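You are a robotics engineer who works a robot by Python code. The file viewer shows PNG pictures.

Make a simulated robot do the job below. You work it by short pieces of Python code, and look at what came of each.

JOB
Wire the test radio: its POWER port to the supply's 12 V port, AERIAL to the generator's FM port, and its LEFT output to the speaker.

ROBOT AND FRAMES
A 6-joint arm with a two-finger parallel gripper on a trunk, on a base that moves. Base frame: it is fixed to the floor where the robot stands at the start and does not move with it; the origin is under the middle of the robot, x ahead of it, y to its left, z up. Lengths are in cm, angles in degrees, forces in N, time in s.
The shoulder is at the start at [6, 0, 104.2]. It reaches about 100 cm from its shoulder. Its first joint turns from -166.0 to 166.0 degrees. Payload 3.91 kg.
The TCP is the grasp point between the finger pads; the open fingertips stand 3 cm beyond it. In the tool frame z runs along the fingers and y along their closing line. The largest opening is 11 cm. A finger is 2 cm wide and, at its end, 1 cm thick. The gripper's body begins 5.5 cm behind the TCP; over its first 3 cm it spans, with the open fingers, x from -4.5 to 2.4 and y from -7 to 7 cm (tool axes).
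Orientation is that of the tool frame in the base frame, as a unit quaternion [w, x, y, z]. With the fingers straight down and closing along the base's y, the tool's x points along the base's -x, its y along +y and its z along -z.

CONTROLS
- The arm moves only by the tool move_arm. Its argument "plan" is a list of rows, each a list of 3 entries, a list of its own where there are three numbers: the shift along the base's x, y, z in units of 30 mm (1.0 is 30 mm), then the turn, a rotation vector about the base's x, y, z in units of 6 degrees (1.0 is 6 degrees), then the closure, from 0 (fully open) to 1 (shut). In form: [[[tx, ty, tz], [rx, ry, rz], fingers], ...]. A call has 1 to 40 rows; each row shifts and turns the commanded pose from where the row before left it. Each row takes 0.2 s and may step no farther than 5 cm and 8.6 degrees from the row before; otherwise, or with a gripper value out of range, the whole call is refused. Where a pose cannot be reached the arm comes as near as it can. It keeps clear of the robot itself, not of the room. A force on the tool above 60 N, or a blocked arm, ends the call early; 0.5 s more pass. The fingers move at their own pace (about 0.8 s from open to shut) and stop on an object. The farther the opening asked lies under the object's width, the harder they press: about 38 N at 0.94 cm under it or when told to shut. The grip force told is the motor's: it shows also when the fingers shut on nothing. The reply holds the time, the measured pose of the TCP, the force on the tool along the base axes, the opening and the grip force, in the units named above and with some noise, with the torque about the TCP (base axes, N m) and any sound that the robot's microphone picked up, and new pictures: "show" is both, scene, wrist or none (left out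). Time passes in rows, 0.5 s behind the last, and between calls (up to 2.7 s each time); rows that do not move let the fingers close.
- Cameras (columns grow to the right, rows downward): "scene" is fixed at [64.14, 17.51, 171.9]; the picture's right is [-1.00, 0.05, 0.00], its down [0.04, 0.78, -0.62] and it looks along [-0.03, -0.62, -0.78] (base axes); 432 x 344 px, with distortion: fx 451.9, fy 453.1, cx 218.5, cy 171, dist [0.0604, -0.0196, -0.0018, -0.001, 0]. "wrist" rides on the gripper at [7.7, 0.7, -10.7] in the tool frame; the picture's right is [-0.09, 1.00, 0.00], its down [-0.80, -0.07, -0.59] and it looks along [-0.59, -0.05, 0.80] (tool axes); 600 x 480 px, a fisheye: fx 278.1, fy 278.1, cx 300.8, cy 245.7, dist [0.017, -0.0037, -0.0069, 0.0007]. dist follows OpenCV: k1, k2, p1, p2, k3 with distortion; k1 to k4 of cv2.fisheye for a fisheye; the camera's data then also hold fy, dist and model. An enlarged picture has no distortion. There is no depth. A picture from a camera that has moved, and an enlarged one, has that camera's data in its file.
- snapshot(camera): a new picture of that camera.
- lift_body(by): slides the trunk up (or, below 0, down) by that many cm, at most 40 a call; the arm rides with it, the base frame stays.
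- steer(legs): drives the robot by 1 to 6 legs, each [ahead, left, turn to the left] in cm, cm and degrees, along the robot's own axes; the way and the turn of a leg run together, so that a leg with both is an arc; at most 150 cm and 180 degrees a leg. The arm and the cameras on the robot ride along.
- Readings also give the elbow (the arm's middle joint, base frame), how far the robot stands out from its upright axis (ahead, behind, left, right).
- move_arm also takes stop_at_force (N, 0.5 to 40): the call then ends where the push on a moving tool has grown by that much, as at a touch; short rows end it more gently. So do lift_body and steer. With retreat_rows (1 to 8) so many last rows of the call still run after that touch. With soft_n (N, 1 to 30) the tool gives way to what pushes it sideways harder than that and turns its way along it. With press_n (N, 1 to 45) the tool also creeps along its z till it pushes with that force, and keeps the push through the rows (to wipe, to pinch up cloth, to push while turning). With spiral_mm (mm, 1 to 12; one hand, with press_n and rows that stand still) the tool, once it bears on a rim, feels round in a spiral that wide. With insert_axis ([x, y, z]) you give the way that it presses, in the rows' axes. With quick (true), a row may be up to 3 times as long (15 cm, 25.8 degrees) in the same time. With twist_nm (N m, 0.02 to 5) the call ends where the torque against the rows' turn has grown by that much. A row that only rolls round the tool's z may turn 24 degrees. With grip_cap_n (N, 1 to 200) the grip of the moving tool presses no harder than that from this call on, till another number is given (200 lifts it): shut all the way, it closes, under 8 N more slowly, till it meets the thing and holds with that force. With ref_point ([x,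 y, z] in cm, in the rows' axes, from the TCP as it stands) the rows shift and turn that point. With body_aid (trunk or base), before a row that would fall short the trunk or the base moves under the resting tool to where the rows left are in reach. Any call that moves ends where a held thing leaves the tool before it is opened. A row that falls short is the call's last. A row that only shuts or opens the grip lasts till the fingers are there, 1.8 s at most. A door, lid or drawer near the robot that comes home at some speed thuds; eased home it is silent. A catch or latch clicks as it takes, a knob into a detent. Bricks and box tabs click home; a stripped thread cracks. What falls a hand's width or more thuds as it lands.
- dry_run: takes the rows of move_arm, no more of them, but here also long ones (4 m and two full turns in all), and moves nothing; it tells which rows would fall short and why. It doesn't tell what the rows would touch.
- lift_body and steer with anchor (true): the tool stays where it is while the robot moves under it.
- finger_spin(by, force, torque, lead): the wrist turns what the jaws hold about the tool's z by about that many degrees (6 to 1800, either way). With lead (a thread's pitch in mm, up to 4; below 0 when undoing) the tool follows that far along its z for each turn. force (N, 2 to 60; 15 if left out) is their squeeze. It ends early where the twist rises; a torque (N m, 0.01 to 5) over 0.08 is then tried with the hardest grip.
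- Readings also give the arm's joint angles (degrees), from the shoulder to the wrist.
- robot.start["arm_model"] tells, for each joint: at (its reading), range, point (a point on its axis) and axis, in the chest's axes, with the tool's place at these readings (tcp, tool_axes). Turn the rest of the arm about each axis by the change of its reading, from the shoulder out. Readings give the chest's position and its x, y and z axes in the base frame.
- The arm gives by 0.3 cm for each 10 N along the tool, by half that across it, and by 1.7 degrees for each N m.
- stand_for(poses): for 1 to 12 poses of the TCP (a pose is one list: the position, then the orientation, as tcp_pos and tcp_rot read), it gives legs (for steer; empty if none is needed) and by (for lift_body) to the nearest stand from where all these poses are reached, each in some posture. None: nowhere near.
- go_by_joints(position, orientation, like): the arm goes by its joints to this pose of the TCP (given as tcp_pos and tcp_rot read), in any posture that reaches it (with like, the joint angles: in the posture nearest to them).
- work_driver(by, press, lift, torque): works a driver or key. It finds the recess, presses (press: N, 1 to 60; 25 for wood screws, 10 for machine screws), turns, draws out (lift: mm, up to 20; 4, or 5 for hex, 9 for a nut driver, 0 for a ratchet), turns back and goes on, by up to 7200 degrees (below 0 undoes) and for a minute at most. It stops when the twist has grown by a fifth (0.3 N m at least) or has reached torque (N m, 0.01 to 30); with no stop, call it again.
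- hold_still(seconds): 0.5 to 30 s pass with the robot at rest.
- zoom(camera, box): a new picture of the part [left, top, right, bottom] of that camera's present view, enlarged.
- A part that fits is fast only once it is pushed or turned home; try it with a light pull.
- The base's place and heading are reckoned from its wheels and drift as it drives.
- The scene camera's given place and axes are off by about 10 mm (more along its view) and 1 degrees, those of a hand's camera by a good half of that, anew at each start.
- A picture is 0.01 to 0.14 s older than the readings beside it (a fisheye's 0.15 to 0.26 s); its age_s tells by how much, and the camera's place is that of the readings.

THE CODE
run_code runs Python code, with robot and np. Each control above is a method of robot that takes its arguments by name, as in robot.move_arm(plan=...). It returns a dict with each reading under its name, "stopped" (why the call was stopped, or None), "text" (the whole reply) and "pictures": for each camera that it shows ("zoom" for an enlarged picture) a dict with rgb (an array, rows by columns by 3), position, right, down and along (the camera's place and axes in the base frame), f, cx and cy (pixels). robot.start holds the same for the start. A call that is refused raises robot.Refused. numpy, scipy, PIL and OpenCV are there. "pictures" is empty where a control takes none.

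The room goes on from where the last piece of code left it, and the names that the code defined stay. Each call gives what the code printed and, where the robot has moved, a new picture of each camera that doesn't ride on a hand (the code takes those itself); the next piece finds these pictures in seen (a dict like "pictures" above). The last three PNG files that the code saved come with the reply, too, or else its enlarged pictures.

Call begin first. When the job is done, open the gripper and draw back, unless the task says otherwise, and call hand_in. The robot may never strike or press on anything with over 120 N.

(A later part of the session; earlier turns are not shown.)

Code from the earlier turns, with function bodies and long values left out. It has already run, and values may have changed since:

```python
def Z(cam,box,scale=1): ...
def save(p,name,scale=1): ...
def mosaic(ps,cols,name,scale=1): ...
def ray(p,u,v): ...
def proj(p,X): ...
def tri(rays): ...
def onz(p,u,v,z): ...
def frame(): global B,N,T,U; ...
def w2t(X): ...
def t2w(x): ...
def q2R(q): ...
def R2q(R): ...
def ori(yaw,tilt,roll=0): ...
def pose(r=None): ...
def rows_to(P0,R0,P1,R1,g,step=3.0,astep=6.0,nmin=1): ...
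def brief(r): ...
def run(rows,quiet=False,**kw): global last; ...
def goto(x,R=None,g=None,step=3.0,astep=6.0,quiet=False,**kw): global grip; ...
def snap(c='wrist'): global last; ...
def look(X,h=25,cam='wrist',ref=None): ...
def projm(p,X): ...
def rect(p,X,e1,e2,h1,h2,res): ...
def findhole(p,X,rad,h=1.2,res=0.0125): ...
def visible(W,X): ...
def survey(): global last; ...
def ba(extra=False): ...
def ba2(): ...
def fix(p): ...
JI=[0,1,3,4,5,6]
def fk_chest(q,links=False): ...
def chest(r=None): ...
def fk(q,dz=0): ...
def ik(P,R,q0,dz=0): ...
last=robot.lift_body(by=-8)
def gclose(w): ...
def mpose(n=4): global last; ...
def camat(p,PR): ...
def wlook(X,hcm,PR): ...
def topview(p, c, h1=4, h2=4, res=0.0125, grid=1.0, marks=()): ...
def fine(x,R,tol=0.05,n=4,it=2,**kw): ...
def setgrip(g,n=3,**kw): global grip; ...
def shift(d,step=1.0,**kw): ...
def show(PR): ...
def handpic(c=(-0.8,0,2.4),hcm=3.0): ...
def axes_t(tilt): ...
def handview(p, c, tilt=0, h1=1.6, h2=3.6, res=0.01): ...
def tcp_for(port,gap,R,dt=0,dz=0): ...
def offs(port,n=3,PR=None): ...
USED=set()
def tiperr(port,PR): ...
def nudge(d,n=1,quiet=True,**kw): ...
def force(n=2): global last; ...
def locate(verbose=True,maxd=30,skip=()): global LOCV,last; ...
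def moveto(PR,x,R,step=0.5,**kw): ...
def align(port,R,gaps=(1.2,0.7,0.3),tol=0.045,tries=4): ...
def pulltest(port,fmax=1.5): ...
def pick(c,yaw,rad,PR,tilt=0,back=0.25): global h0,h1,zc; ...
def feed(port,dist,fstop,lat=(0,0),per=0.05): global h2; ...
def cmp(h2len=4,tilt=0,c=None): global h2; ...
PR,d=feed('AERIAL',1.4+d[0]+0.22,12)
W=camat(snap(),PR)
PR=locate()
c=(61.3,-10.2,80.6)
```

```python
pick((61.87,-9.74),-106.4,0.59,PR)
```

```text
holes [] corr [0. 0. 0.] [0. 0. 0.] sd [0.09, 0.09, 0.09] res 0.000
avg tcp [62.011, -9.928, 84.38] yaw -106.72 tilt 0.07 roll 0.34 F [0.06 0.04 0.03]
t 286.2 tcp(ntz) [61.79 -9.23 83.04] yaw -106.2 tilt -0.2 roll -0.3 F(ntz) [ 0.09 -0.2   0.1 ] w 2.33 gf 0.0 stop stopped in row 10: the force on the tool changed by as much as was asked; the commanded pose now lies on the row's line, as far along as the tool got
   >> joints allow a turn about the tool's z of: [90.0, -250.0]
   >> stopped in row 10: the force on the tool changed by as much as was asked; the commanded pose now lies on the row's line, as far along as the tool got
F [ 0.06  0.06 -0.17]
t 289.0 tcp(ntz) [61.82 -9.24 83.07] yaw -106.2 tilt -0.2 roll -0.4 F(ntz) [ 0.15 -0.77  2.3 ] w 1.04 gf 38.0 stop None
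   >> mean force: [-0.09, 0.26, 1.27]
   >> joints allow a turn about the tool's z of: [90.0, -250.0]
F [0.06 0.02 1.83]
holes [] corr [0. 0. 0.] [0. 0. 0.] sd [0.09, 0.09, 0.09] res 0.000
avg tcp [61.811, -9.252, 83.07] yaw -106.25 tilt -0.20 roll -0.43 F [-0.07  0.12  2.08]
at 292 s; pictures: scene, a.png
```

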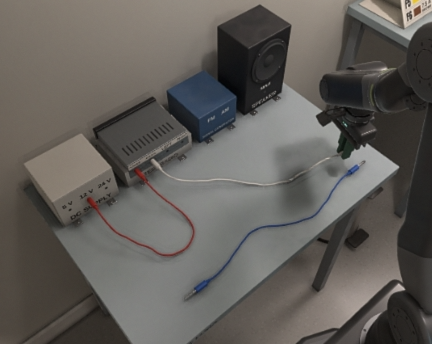

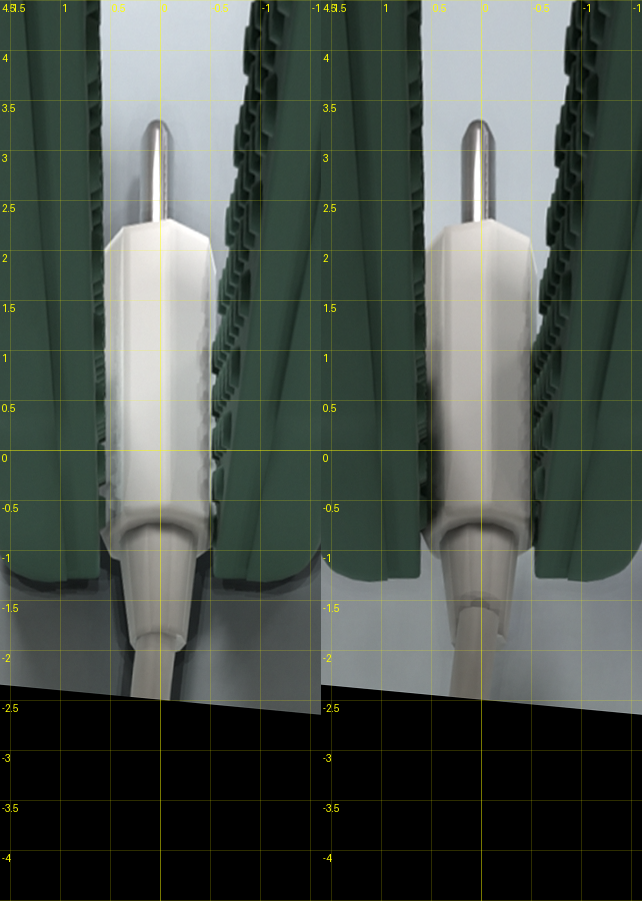

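```python
TIP=np.array([-3.27,0.03,2.42]); zc=2.42
goto((67,-2,94),ori(-80,0),step=1.5,quiet=True)
goto((74,7,96),ori(-35,0),step=1.5,quiet=True)
goto((78,10,92),ori(0,0),step=1.5,quiet=True)
goto((83,10,88.5),ori(0,0),step=1.5)
save(snap(),'b.png',1.5)
PR,d=align('FM',ori(0,0),tol=0.04)
cmp(4.5)
```

```text
t 299.2 tcp(ntz) [83.12 10.   88.37] yaw 0.3 tilt -0.2 roll 0.1 F(ntz) [-0.71  0.71  0.3 ] w 1.04 gf 38.1 stop None
   >> joints allow a turn about the tool's z of: [170.0, -170.0]
holes ['LEFT', 'RIGHT', 'FM', 'AM', 'INPUT'] corr [-0.03  0.15 -0.09] [0.02 0.02 0.07] sd [0.008, 0.006, 0.013] res 0.003
avg tcp [85.895, 10.047, 87.392] yaw 0.01 tilt 0.13 roll -0.04 F [ 0.05  0.06 -0.15]
   port-tip [1.328, 0.002, 0.009]
holes ['LEFT', 'RIGHT', 'FM', 'AM', 'INPUT'] corr [-0.03  0.05  0.02] [ 0.02 -0.    0.06] sd [0.008, 0.006, 0.011] res 0.005
avg tcp [86.627, 10.134, 87.422] yaw -0.00 tilt 0.15 roll -0.03 F [-0.03 -0.02 -0.11]
   port-tip [0.595, -0.084, -0.022]
holes ['LEFT', 'RIGHT', 'FM', 'AM', 'INPUT'] corr [ 0.03  0.12 -0.03] [ 0.02 -0.    0.06] sd [0.007, 0.005, 0.01] res 0.004
avg tcp [86.934, 10.069, 87.334] yaw 0.00 tilt 0.15 roll -0.03 F [ 0.15 -0.07 -0.28]
   port-tip [0.288, -0.02, 0.067]
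holes ['LEFT', 'RIGHT', 'FM', 'AM', 'INPUT'] corr [ 0.09 -0.01 -0.03] [ 0.02 -0.01  0.07] sd [0.008, 0.006, 0.011] res 0.004
avg tcp [86.866, 10.089, 87.404] yaw 0.01 tilt 0.16 roll -0.03 F [ 0.67  0.16 -0.29]
   port-tip [0.356, -0.041, -0.004]
holes ['LEFT', 'RIGHT', 'FM', 'AM', 'INPUT'] corr [0.13 0.03 0.06] [ 0.   -0.03  0.06] sd [0.008, 0.006, 0.01] res 0.003
avg tcp [86.922, 10.011, 87.392] yaw -0.00 tilt 0.18 roll -0.05 F [-0.16  0.18 -0.11]
   port-tip [0.299, 0.038, 0.007]
at 308 s; pictures: scene, b.png, a.png
```

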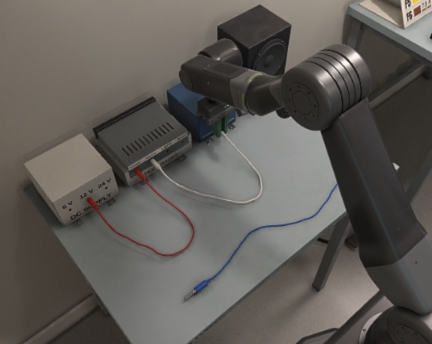

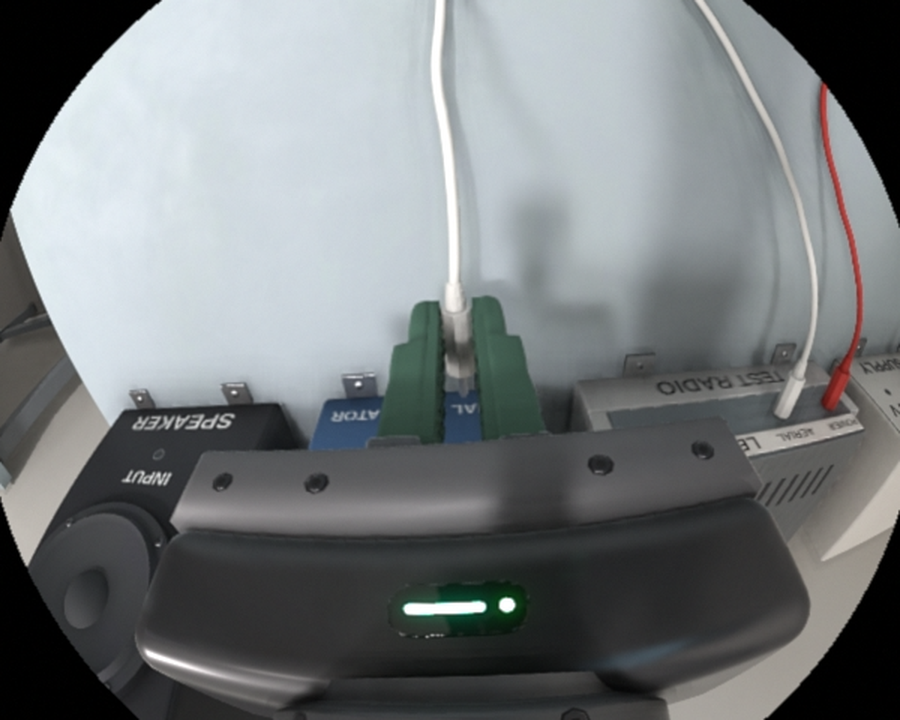

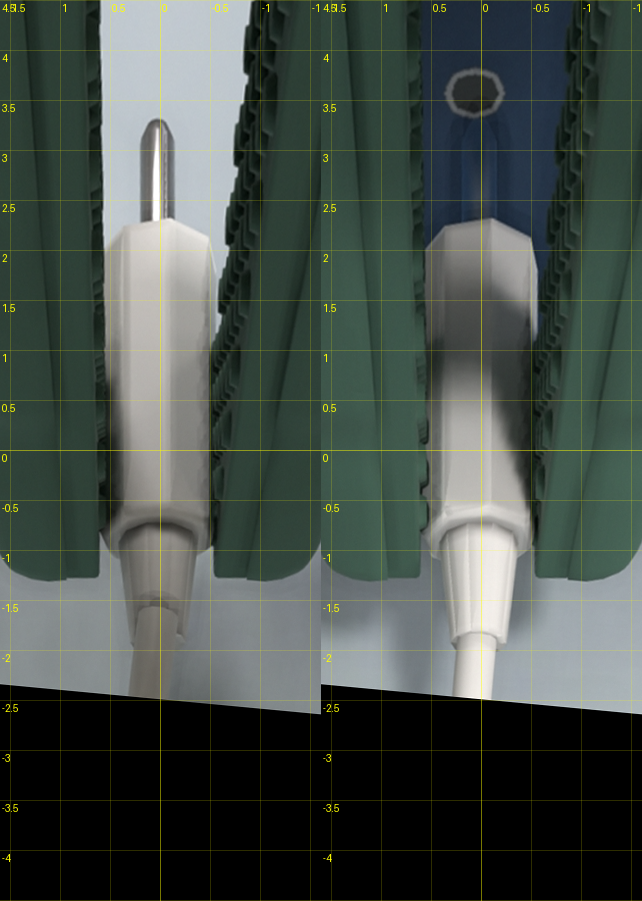

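```python
PR,d=feed('FM',d[0]+0.6,7,lat=(0.02,0))
if d[0]<-0.4:
    PR,d=feed('FM',1.4+d[0]+0.22,12)
cmp(4.5)
```

```text
t 311.5 tcp(ntz) [87.87 10.01 87.45] yaw 0.2 tilt -0.3 roll 0.0 F(ntz) [-5.13  1.45 -0.9 ] w 1.04 gf 38.1 stop None
   >> joints allow a turn about the tool's z of: [170.0, -170.0]
holes ['LEFT', 'RIGHT', 'AM', 'INPUT'] corr [-0.17  0.   -0.02] [ 0.1   0.02 -0.01] sd [0.008, 0.007, 0.009] res 0.004
avg tcp [87.768, 10.025, 87.428] yaw 0.19 tilt -0.28 roll 0.10 F [-3.74  1.94 -0.19]
   port-tip [-0.527, 0.008, -0.003]
torque [0.08 0.08 0.05]
t 316.6 tcp(ntz) [88.65 10.07 87.49] yaw -0.0 tilt -0.7 roll 0.1 F(ntz) [-11.98   1.72   0.5 ] w 1.04 gf 38.7 stop None
   >> joints allow a turn about the tool's z of: [170.0, -170.0]
   >> heard: snap
holes ['LEFT', 'RIGHT', 'AM', 'INPUT'] corr [ 0.04 -0.04 -0.05] [ 0.04 -0.    0.16] sd [0.008, 0.007, 0.007] res 0.003
avg tcp [88.684, 10.032, 87.438] yaw 0.15 tilt -0.66 roll 0.10 F [-10.53   1.82   0.67]
   port-tip [-1.427, 0.003, 0.009]
torque [0.08 0.18 0.03]
at 317 s; pictures: scene, a.png
```

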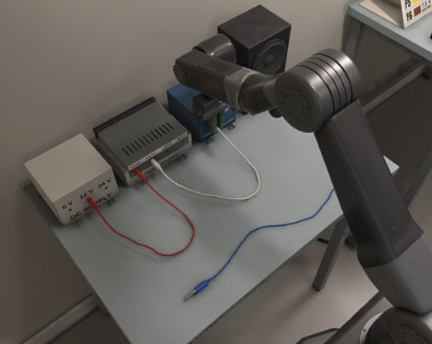

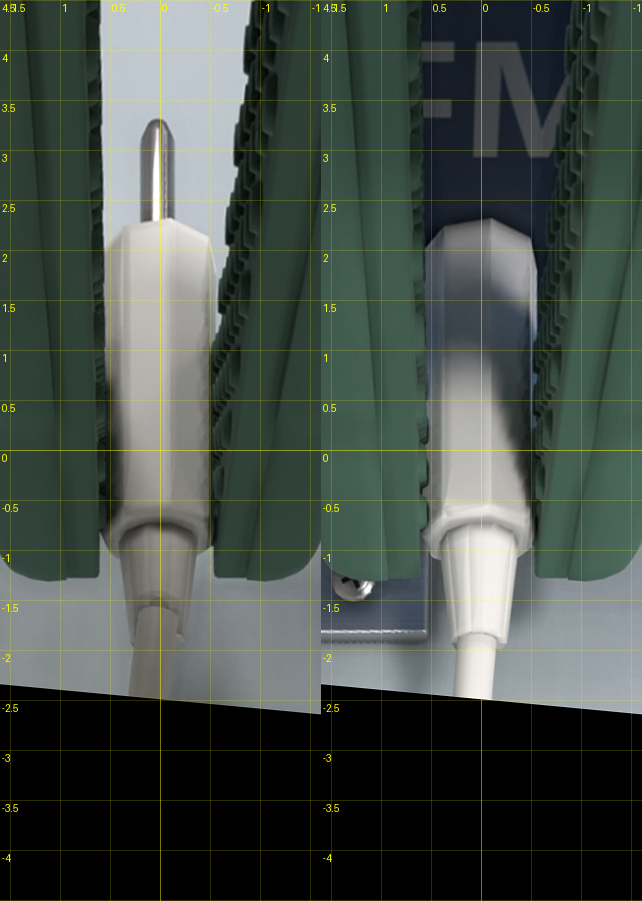

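```python
pulltest('FM',1.0)
setgrip(gclose(2.6),5)
USED.add('FM')
nudge((-0.5,0,6),6)
goto((78,12,97),ori(0,0),g=gclose(6),quiet=True)
PR=mpose(1); W=camat(snap(),PR); save(topview(W,(76,18,80.3),34,18,0.06,5),'a.png')
goto((80,8,97),ori(-65,35))
PRa=locate(); Wa=camat(snap(),PRa); save(Wa,'b.png',2); print(last['joint angles'])
```

```text
pull [ 2.53  2.38 -1.02] depth before/after 1.426 1.428
rest [-3.49  4.02 -0.29]
t 328.9 tcp(ntz) [88.56  9.97 87.48] yaw 0.1 tilt -0.1 roll 0.3 F(ntz) [-0.92 -0.03  0.1 ] w 2.65 gf 0.1 stop None
   >> mean force: [0.65, -0.05, 0.04]
   >> joints allow a turn about the tool's z of: [170.0, -170.0]
t 335.9 tcp(ntz) [80.03  8.09 97.05] yaw -64.9 tilt 35.0 roll -0.2 F(ntz) [ 0.36 -0.03 -0.4 ] w 6.06 gf 0.0 stop None
   >> joints allow a turn about the tool's z of: [70.0, -270.0]
holes ['AM'] corr [-0.06 -0.03 -0.03] [-0.01  0.05 -0.02] sd [0.061, 0.057, 0.063] res 0.000
avg tcp [79.957, 8.061, 97.023] yaw -64.68 tilt 35.07 roll -0.25 F [-0.03  0.12  0.29]
[-8.4, 36.2, 0.0, 86.7, -42.8, 53.9, 97.4]
at 336 s; pictures: scene, a.png, b.png
```

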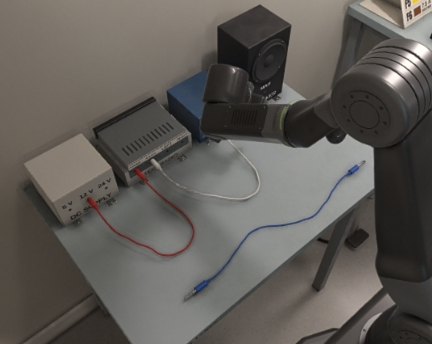

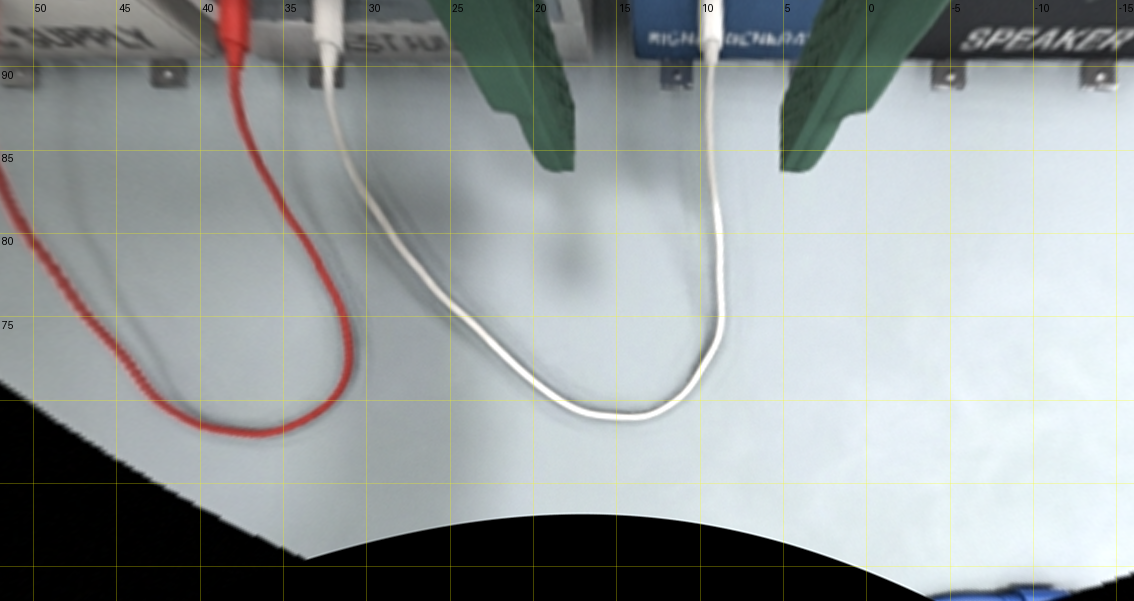

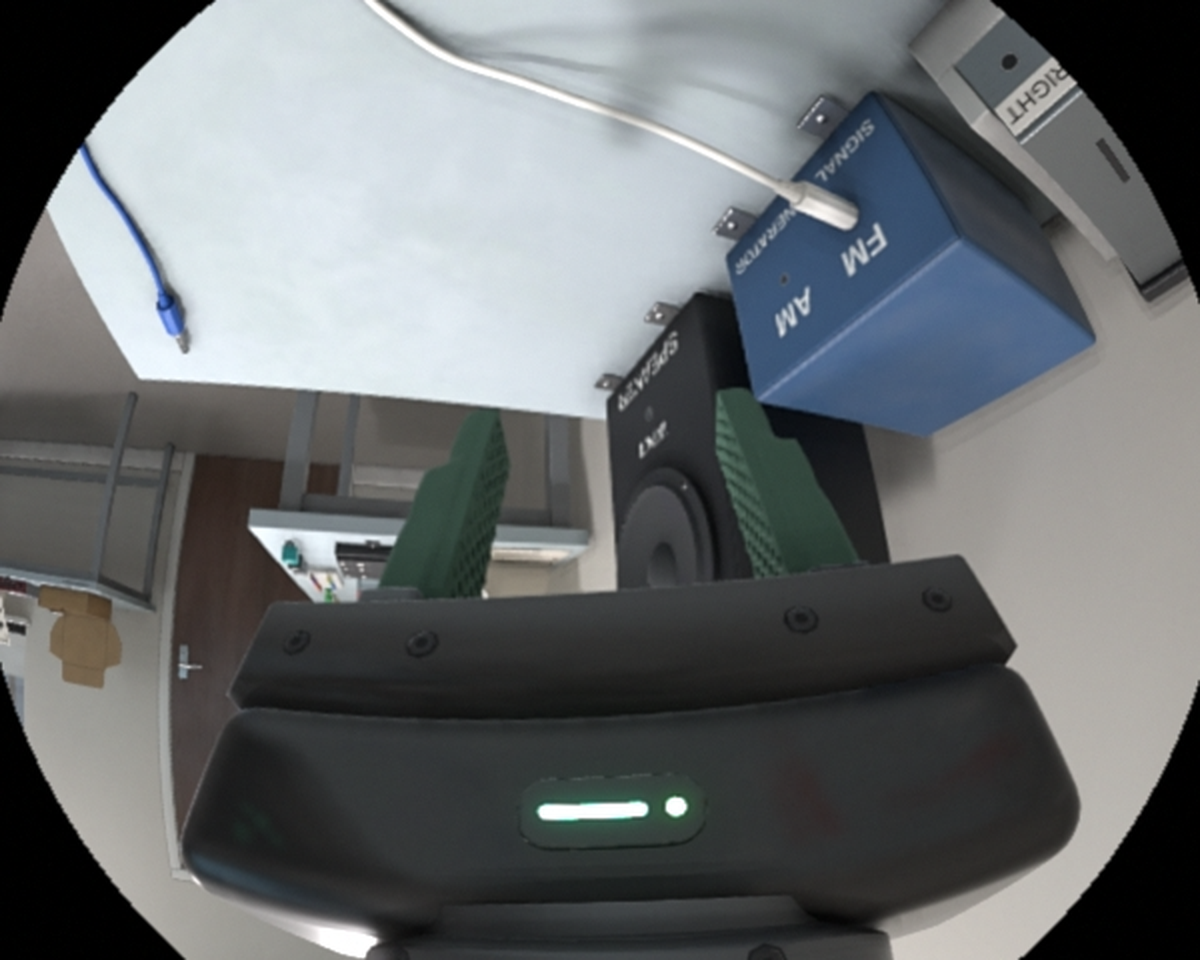

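```python
goto((70,20,97),ori(0,0),g=gclose(5),quiet=True)
goto((63,38,91),ori(20,0))
PRb=mpose(1); c=(58,39.5,80.69); pa=wlook(t2w(c),6,PRb)
goto((58,38.2,87),ori(90,0),g=gclose(3.4))
PR=mpose(1); pb=wlook(t2w(c),6,PR)
mosaic([topview(pa,c,5,2.5),topview(pb,c,5,2.5)],1,'a.png'); print(last['joint angles'])
```

```text
t 341.9 tcp(ntz) [62.84 37.86 90.86] yaw 20.4 tilt 0.1 roll 0.1 F(ntz) [ 0.16 -1.55  0.  ] w 5.06 gf 0.1 stop None
   >> joints allow a turn about the tool's z of: [150.0, -190.0]
t 345.2 tcp(ntz) [58.22 38.14 86.97] yaw 89.9 tilt -0.2 roll 0.1 F(ntz) [ 0.2   0.09 -0.1 ] w 3.44 gf 0.1 stop None
   >> joints allow a turn about the tool's z of: [220.0, -120.0]
[-41.7, 30.6, 0.0, 102.8, -0.1, 46.9, -48.8]
at 346 s; pictures: scene, a.png
```

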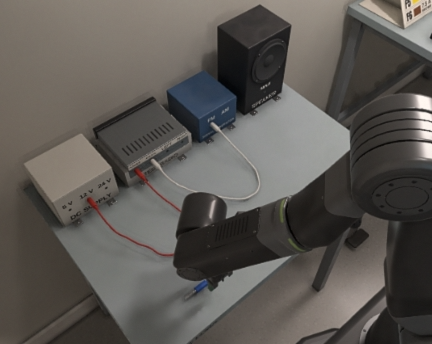

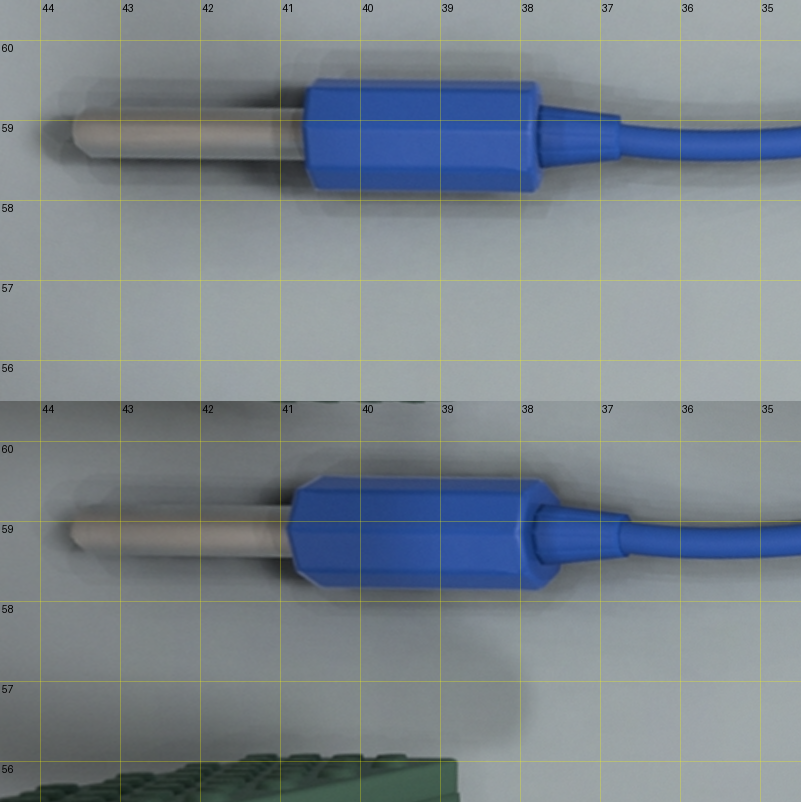

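```python
pick((58.85,39.15),89.6,0.68,PR,back=0.15)
h1=handpic((-1.8,0,2.3),4.0)
mosaic([handview(h1,(-1.5,0,zc),h2=4)],1,'a.png')
```

```text
holes [] corr [0. 0. 0.] [0. 0. 0.] sd [0.09, 0.09, 0.09] res 0.000
avg tcp [58.834, 39.068, 84.3] yaw 89.66 tilt 0.11 roll -0.04 F [ 0.08 -0.25 -0.1 ]
t 351.4 tcp(ntz) [58.78 38.86 83.07] yaw 89.7 tilt 0.1 roll -0.0 F(ntz) [0.31 0.39 0.5 ] w 3.44 gf 0.1 stop stopped in row 13: the force on the tool changed by as much as was asked; the commanded pose now lies on the row's line, as far along as the tool got
   >> joints allow a turn about the tool's z of: [220.0, -120.0]
   >> stopped in row 13: the force on the tool changed by as much as was asked; the commanded pose now lies on the row's line, as far along as the tool got
F [-0.07  0.03  0.65]
t 354.4 tcp(ntz) [58.75 38.85 83.06] yaw 89.7 tilt 0.0 roll 0.0 F(ntz) [ 1.04 -0.46  0.6 ] w 1.25 gf 38.1 stop None
   >> mean force: [0.02, -0.19, 0.52]
   >> joints allow a turn about the tool's z of: [220.0, -120.0]
F [-0.02  0.01  0.74]
holes [] corr [0. 0. 0.] [0. 0. 0.] sd [0.09, 0.09, 0.09] res 0.000
avg tcp [58.75, 38.853, 83.06] yaw 89.66 tilt 0.00 roll 0.00 F [ 0.45 -0.19  0.98]
at 357 s; pictures: scene, a.png
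```

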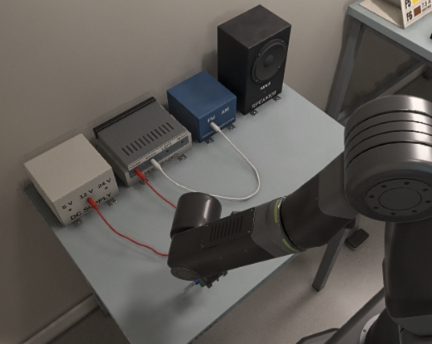

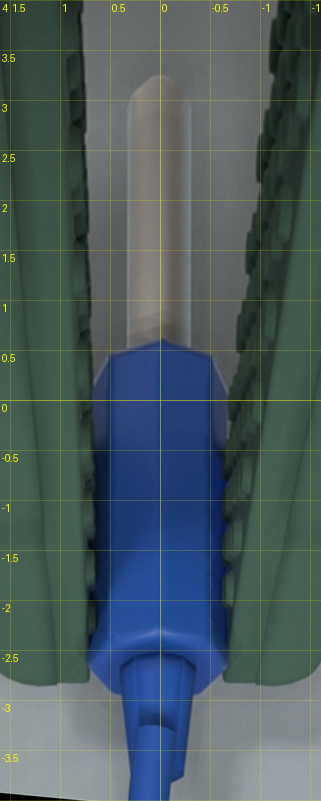

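```python
TIP=np.array([-4.65,0.015,2.33]); zc=2.33
goto((62,37,96),ori(80,0),step=1.5,quiet=True)
goto((72,33,99),ori(50,0),step=1.5,quiet=True)
goto((80,26,96),ori(10,0),step=1.5,quiet=True)
goto((83.5,24.4,91),ori(0,0),step=1.0)
save(snap(),'b.png',1.5)
cmp(4,c=(-1.5,0,zc))
```

```text
t 365.2 tcp(ntz) [83.52 24.61 91.04] yaw 0.1 tilt 0.1 roll -0.2 F(ntz) [ 0.81 -0.27 -0.6 ] w 1.25 gf 38.4 stop None
   >> joints allow a turn about the tool's z of: [150.0, -180.0]
at 365 s; pictures: scene, b.png, a.png
```

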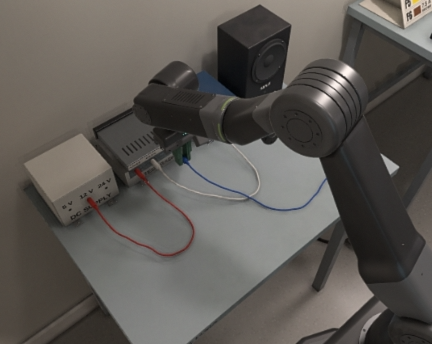

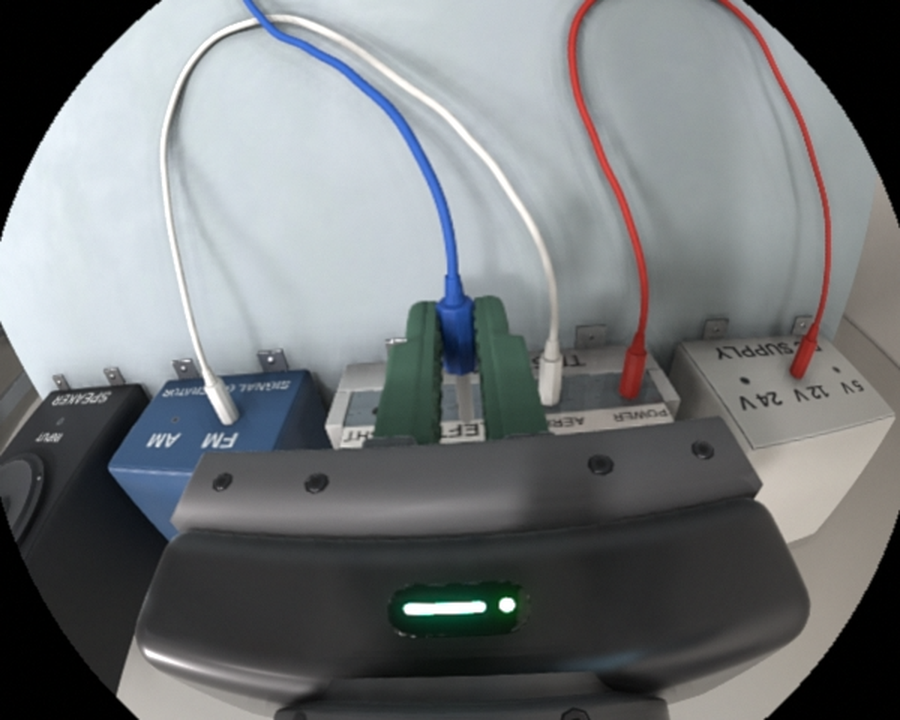

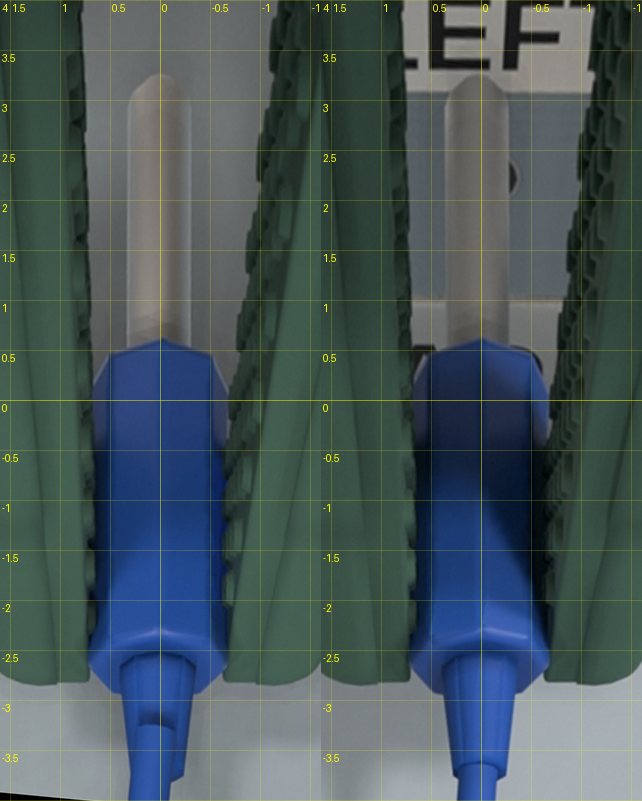

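```python
TIP=np.array([-4.65,0.045,2.33])
PR,d=align('LEFT',ori(-0.2,0),tol=0.04)
cmp(4,c=(-1.5,0,zc)); save(snap(),'b.png',1.5)
```

```text
holes ['v24'] corr [-0.1   0.04 -0.06] [-0.04  0.03  0.1 ] sd [0.06, 0.067, 0.058] res 0.000
avg tcp [84.707, 24.276, 87.255] yaw -0.22 tilt 0.28 roll 0.11 F [-0.01 -0.2  -0.13]
   port-tip [1.133, 0.064, 0.051]
holes ['v24', 'LEFT'] corr [-0.12  0.01 -0.08] [0.01 0.03 0.03] sd [0.03, 0.015, 0.032] res 0.000
avg tcp [85.074, 24.362, 87.343] yaw -0.39 tilt -0.14 roll -0.30 F [ 0.08  0.01 -0.46]
   port-tip [0.783, 0.009, -0.003]
holes ['v24', 'RIGHT'] corr [-0.13  0.04 -0.04] [-0.03  0.02  0.12] sd [0.023, 0.024, 0.026] res 0.001
avg tcp [85.567, 24.329, 87.282] yaw 0.11 tilt -0.22 roll 0.38 F [-0.26 -0.26 -0.09]
   port-tip [0.294, -0.026, 0.064]
holes ['v24', 'RIGHT'] corr [ 0.06  0.03 -0.03] [-0.11  0.    0.08] sd [0.023, 0.024, 0.026] res 0.001
avg tcp [85.561, 24.286, 87.386] yaw 0.06 tilt -0.20 roll 0.31 F [ 0.03  0.25 -0.03]
   port-tip [0.299, 0.023, -0.041]
holes ['v24', 'RIGHT'] corr [-0.04  0.03 -0.01] [-0.06  0.01  0.11] sd [0.023, 0.024, 0.026] res 0.000
avg tcp [85.548, 24.251, 87.353] yaw 0.10 tilt -0.20 roll 0.35 F [-0.09  0.43  0.24]
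   port-tip [0.313, 0.053, -0.008]
holes ['v24', 'RIGHT'] corr [ 0.01 -0.02  0.  ] [-0.09 -0.    0.08] sd [0.023, 0.024, 0.026] res 0.000
avg tcp [85.527, 24.34, 87.313] yaw 0.07 tilt -0.20 roll 0.32 F [-0.3  -0.   -0.19]
   port-tip [0.333, -0.032, 0.031]
holes ['v24', 'RIGHT'] corr [ 0.02  0.06 -0.08] [-0.09  0.02  0.07] sd [0.023, 0.024, 0.026] res 0.001
avg tcp [85.564, 24.269, 87.419] yaw 0.06 tilt -0.21 roll 0.32 F [ 0.25  0.03 -0.16]
   port-tip [0.296, 0.039, -0.073]
at 378 s; pictures: scene, a.png, b.png
```

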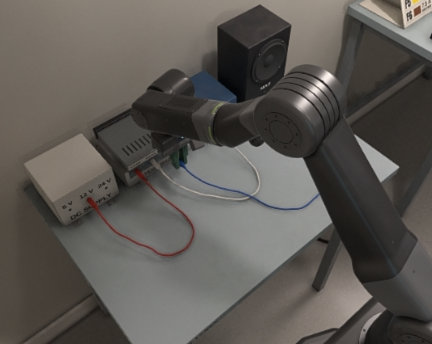

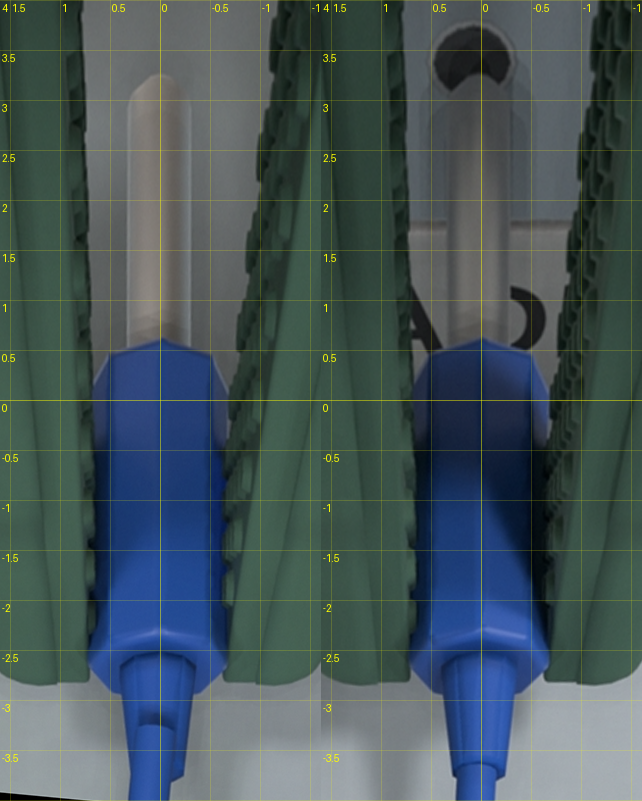

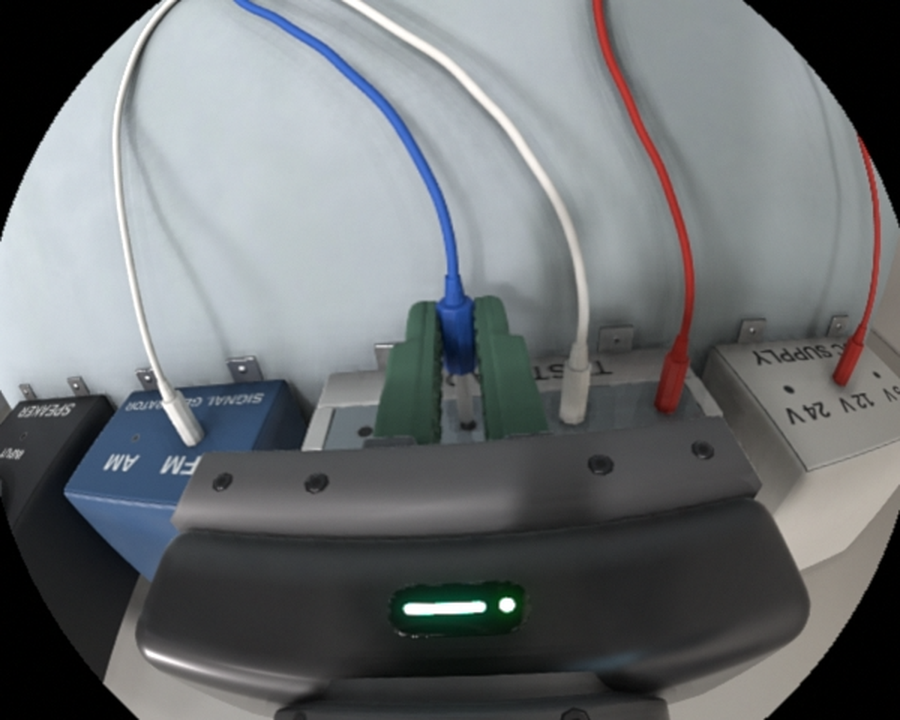

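```python
PR,d=feed('LEFT',0.3,7,lat=(0.03,-0.05),per=0.1)
PR,d=feed('LEFT',d[0]+0.8,8,lat=(d[1]*0.5,d[2]*0.5))
cmp(4,c=(-1.5,0,zc))
```

```text
t 378.9 tcp(ntz) [85.93 24.23 87.38] yaw -0.0 tilt -0.2 roll 0.4 F(ntz) [ 0.55  0.2  -0.5 ] w 1.25 gf 37.5 stop None
   >> joints allow a turn about the tool's z of: [160.0, -180.0]
holes ['v24', 'RIGHT', 'AM'] corr [-0.01  0.04 -0.08] [0.03 0.02 0.19] sd [0.008, 0.009, 0.013] res 0.001
avg tcp [85.909, 24.27, 87.288] yaw 0.18 tilt -0.22 roll 0.44 F [ 0.4   0.29 -0.33]
   port-tip [-0.048, 0.024, 0.058]
torque [-0.04  0.03 -0.01]
t 382.9 tcp(ntz) [86.75 24.35 87.46] yaw -0.0 tilt -0.2 roll 0.5 F(ntz) [ 0.19  0.23 -0.2 ] w 1.25 gf 37.9 stop None
   >> joints allow a turn about the tool's z of: [160.0, -180.0]
holes ['v24', 'RIGHT', 'AM'] corr [-0.08 -0.04 -0.18] [0.04 0.04 0.22] sd [0.008, 0.008, 0.011] res 0.005
avg tcp [86.677, 24.293, 87.276] yaw 0.21 tilt -0.24 roll 0.46 F [-0.39  0.49 -0.64]
   port-tip [-0.815, -0.001, 0.072]
torque [0.01 0.03 0.05]
at 384 s; pictures: scene, a.png
```

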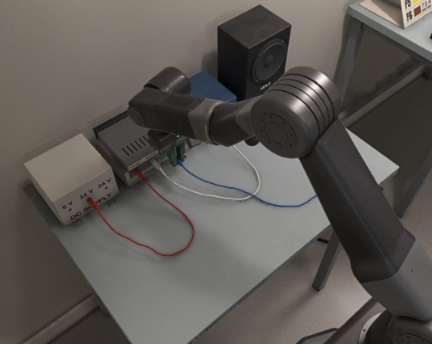

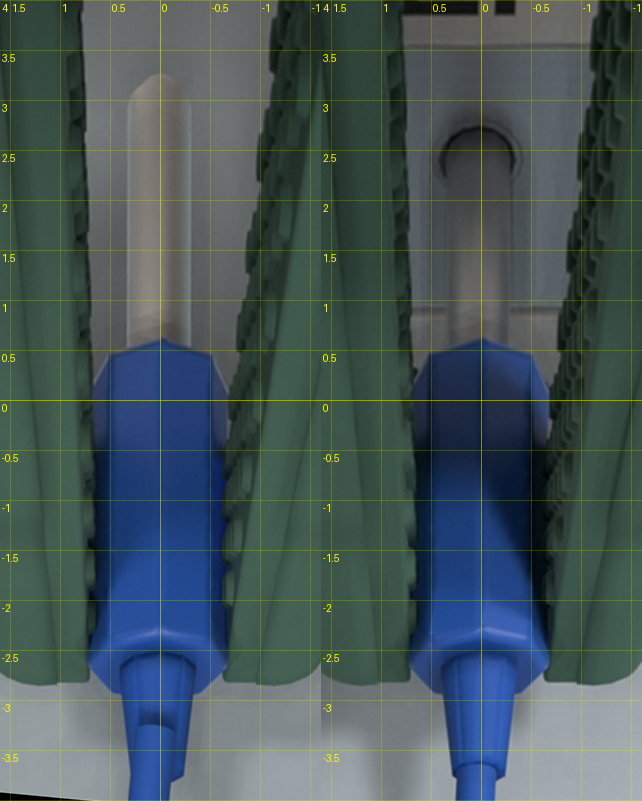

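```python
PR,d=feed('LEFT',1.2,10,per=0.08)
if not last['stopped'] and d[0]<-1.7:
    PR,d=feed('LEFT',3.0+d[0]+0.25,14)
cmp(4,c=(-1.5,0,zc))
```

```text
t 386.8 tcp(ntz) [87.76 24.26 87.34] yaw 0.3 tilt -0.3 roll 0.5 F(ntz) [-3.73  0.96 -0.5 ] w 1.25 gf 38.5 stop None
   >> joints allow a turn about the tool's z of: [160.0, -180.0]
holes ['v24', 'RIGHT', 'AM'] corr [-0.01  0.04 -0.07] [ 0.04  0.01 -0.08] sd [0.007, 0.008, 0.009] res 0.006
avg tcp [87.759, 24.289, 87.267] yaw 0.27 tilt -0.36 roll 0.50 F [-4.25  1.17 -0.08]
   port-tip [-1.892, -0.005, 0.091]
torque [0.02 0.12 0.07]
t 393.1 tcp(ntz) [88.94 24.26 87.32] yaw 0.2 tilt -0.8 roll 0.6 F(ntz) [-9.2   2.94  0.6 ] w 1.25 gf 37.9 stop None
   >> joints allow a turn about the tool's z of: [160.0, -180.0]
   >> heard: snap
holes ['v24', 'RIGHT', 'AM'] corr [ 0.03  0.03 -0.04] [-0.04 -0.    0.11] sd [0.007, 0.008, 0.006] res 0.006
avg tcp [88.983, 24.288, 87.281] yaw 0.30 tilt -0.81 roll 0.59 F [-9.08  2.87  0.48]
   port-tip [-3.097, -0.01, 0.113]
torque [0.06 0.18 0.1 ]
at 394 s; pictures: scene, a.png
```

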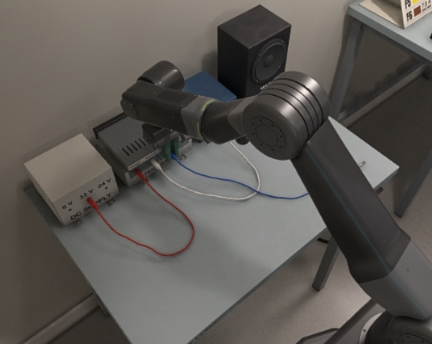

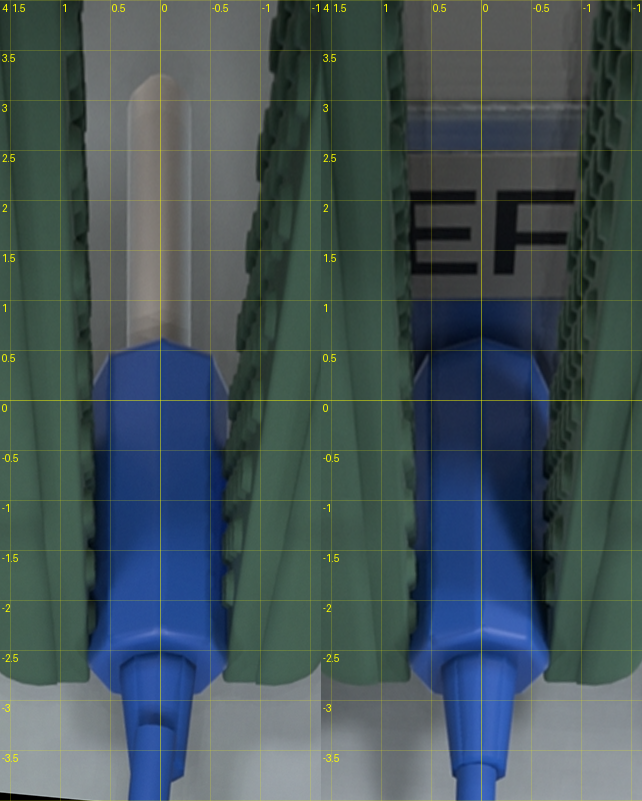

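```python
pulltest('LEFT',1.0)
setgrip(gclose(2.6),5)
USED.add('LEFT')
nudge((-0.5,0,7),7)
goto((72,8,97),ori(0,0),g=gclose(4),quiet=True)
goto((65,-6,93),ori(-20,0))
PRb=mpose(1); W=camat(snap(),PRb); save(topview(W,(64,-3,80.5),18,14,0.04,2),'b.png'); save(W,'a.png',1.5)
```

```text
pull [ 2.75  1.83 -1.07] depth before/after 3.098 3.098
rest [-1.45  1.89 -0.65]
t 402.3 tcp(ntz) [88.95 24.25 87.31] yaw 0.2 tilt -0.1 roll 0.2 F(ntz) [0.22 0.59 0.6 ] w 2.66 gf 0.1 stop None
   >> mean force: [0.11, 0.4, -0.37]
   >> joints allow a turn about the tool's z of: [160.0, -180.0]
t 408.5 tcp(ntz) [65.05 -5.92 93.07] yaw -19.9 tilt 0.2 roll -0.0 F(ntz) [-0.25 -0.31  0.7 ] w 4.03 gf 0.1 stop None
   >> joints allow a turn about the tool's z of: [170.0, -170.0]
at 409 s; pictures: scene, b.png, a.png
```

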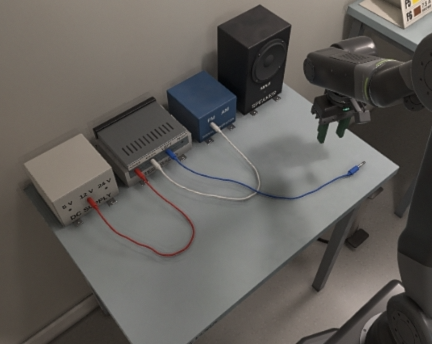

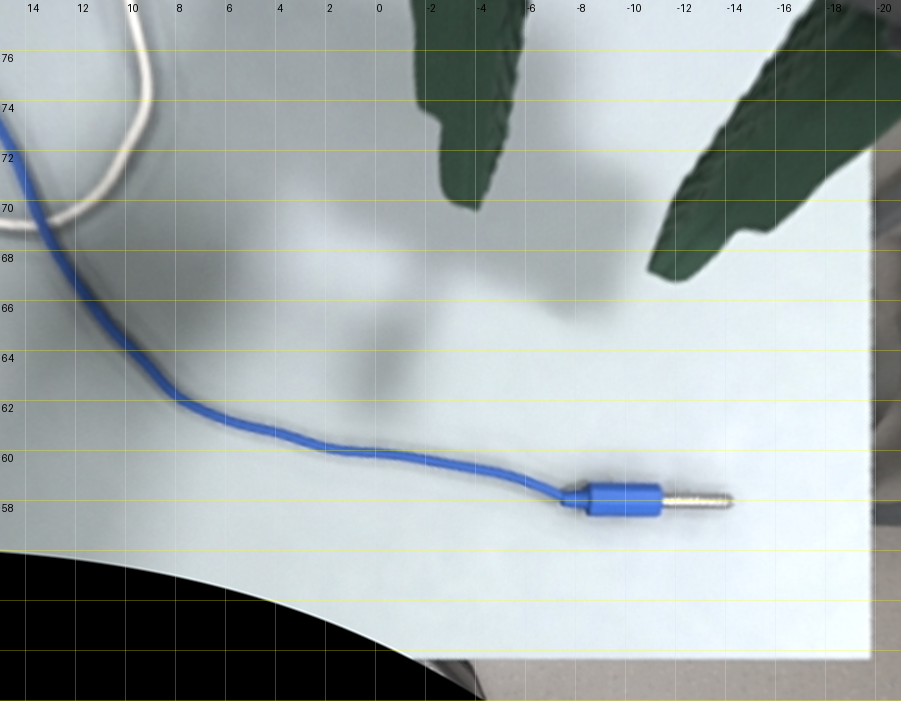

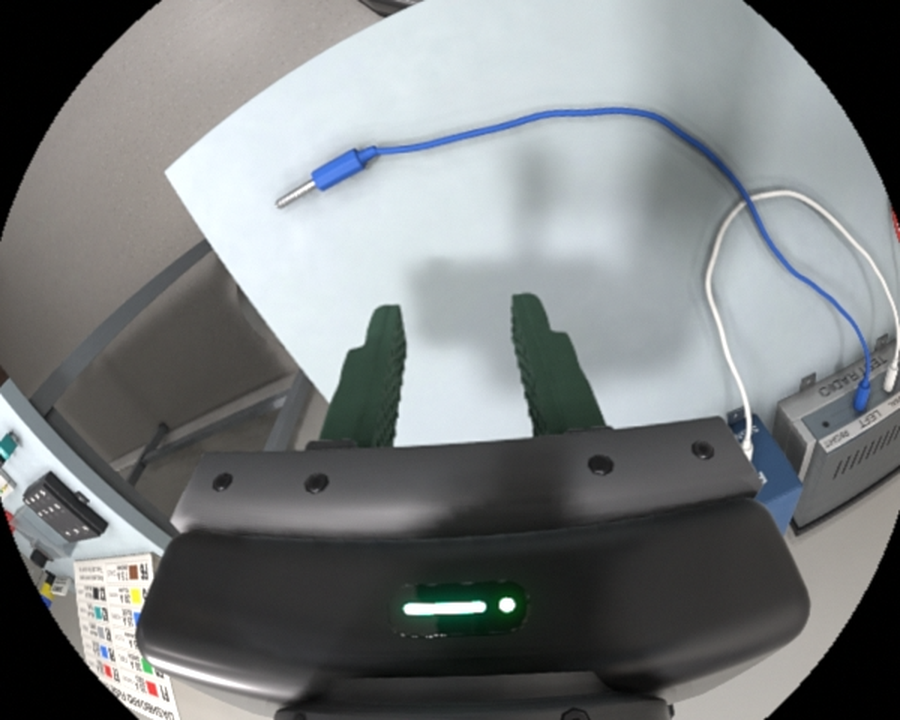

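```python
c=(58,-11,80.7); pa=wlook(t2w(c),6,PRb)
q=np.array(last['joint angles'])
for x,yaw,tilt in [((61,-7,92),-60,15),((58,-7.5,88),-90.5,28),((58,-8.3,83.1),-90.5,28),((60,-7,90),-85,28),((66,-6,94),-65,28),((71,-6,95),-45,28),((75,-7,94),-25,28),((79,-8.5,91),-5,28),((83,-9.3,87.5),0,28),((87.5,-9.3,87.5),0,28)]:
    q,e=ik(t2w(x),ori(yaw,tilt),q); print(x,yaw,q[JI].round(0),round(e,2))
goto((61,-7,92),ori(-60,15),g=gclose(3.4),quiet=True)
goto((58,-8.0,87),ori(-90.5,28),step=1.5)
PR=mpose(1); pb=wlook(t2w(c),6,PR)
mosaic([topview(pa,c,5,2.5),topview(pb,c,5,2.5)],1,'a.png'); print(last['joint angles'])
```

```text
(61, -7, 92) -60 [ 19.  25. 105. -15.  40.  51.] 0.0
(58, -7.5, 88) -90.5 [ 15.  30. 116. -49.  37. 115.] 0.0
(58, -8.3, 83.1) -90.5 [ 19.  37. 118. -62.  30. 128.] 0.0
(60, -7, 90) -85 [ 14.  28. 113. -46.  38. 107.] 0.0
(66, -6, 94) -65 [ 12.  26. 106. -39.  36.  82.] 0.0
(71, -6, 95) -45 [ 13.  28.  99. -28.  31.  53.] 0.0
(75, -7, 94) -25 [16. 32. 91. -8. 29. 14.] 0.0
(79, -8.5, 91) -5 [ 20.  40.  80.  13.  34. -25.] 0.0
(83, -9.3, 87.5) 0 [ 20.  47.  73.  17.  35. -33.] 0.0
(87.5, -9.3, 87.5) 0 [ 19.  51.  64.  14.  39. -29.] 0.0
t 412.7 tcp(ntz) [57.91 -8.17 86.96] yaw -90.4 tilt 27.9 roll 0.2 F(ntz) [-0.91 -0.17 -0.3 ] w 3.43 gf 0.0 stop None
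   >> joints allow a turn about the tool's z of: [50.0, -290.0]
[16.6, 31.3, 0.0, 116.5, -51.7, 34.9, 117.2]
at 413 s; pictures: scene, a.png
```

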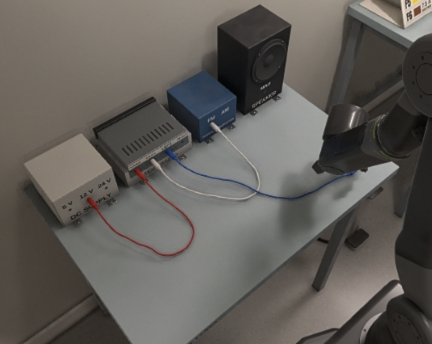

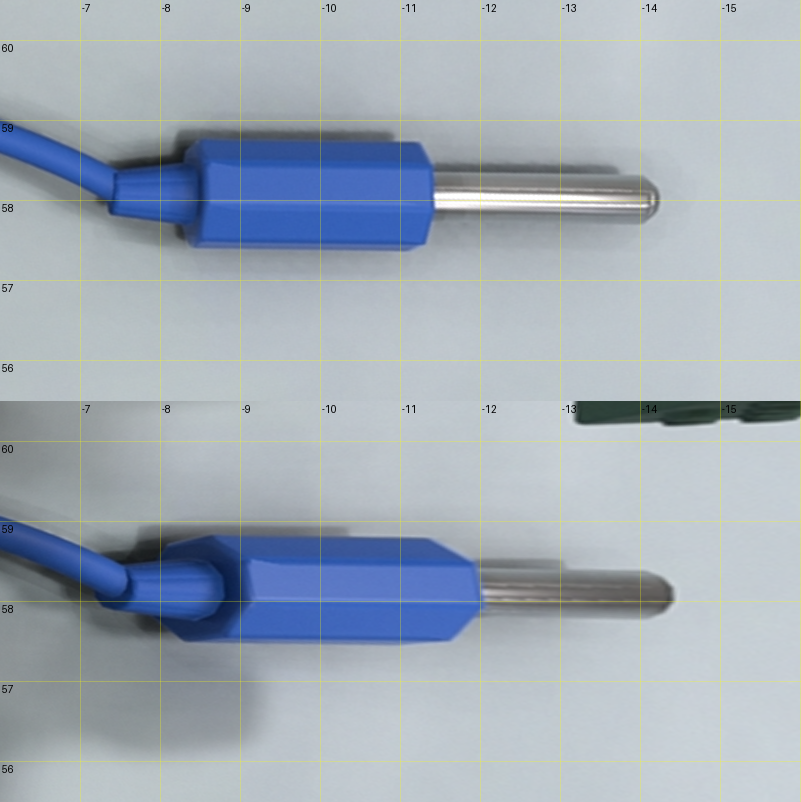

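```python
R=ori(-90.6,28)
moveto(PR,(58.12,-8.2,84.4),R,step=1.0,quiet=True)
PR=locate()
moveto(PR,(58.12,-8.2,83.6),R,step=0.4,quiet=True)
nudge((0,0,-0.9),18,quiet=False,stop_at_force=3)
print('F',force())
setgrip(1.0,6); print('F',force()); PR=locate()
fw,lf,up=axes_t(28)
hgt=w2t(PR[0])[2]-80.70; print('TCP above plug axis',hgt)
C0=-up*2.40+fw*3.0   # point on the plug's axis 3 cm ahead of the TCP
h0=handpic(C0,4.5)
nudge((0,0,4),4); h1=handpic(C0,4.5)
mosaic([handview(h0,C0,28,h2=4.5),handview(h1,C0,28,h2=4.5)],2,'a.png'); save(h1,'b.png',1.4)
```

```text
holes [] corr [0. 0. 0.] [0. 0. 0.] sd [0.09, 0.09, 0.09] res 0.000
avg tcp [58.079, -7.84, 84.49] yaw -91.13 tilt 28.10 roll -0.10 F [ 0.59  0.13 -0.33]
t 418.6 tcp(ntz) [58.31 -8.35 83.11] yaw -90.2 tilt 27.9 roll 0.1 F(ntz) [-0.23  0.83  0.3 ] w 3.43 gf 0.0 stop stopped in row 13: the force on the tool changed by as much as was asked; the commanded pose now lies on the row's line, as far along as the tool got
   >> joints allow a turn about the tool's z of: [40.0, -300.0]
   >> stopped in row 13: the force on the tool changed by as much as was asked; the commanded pose now lies on the row's line, as far along as the tool got
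F [-0.01  0.13  0.61]
t 421.4 tcp(ntz) [58.26 -8.32 83.08] yaw -90.2 tilt 27.9 roll 0.1 F(ntz) [0.28 0.03 1.  ] w 1.26 gf 37.9 stop None
   >> mean force: [0.18, -0.18, 1.14]
   >> joints allow a turn about the tool's z of: [40.0, -300.0]
F [0.48 0.27 1.59]
holes [] corr [0. 0. 0.] [0. 0. 0.] sd [0.09, 0.09, 0.09] res 0.000
avg tcp [58.265, -8.325, 83.08] yaw -90.21 tilt 27.88 roll 0.13 F [0.87 0.01 1.51]
TCP above plug axis 2.3799999999999955
at 424 s; pictures: scene, a.png, b.png
```

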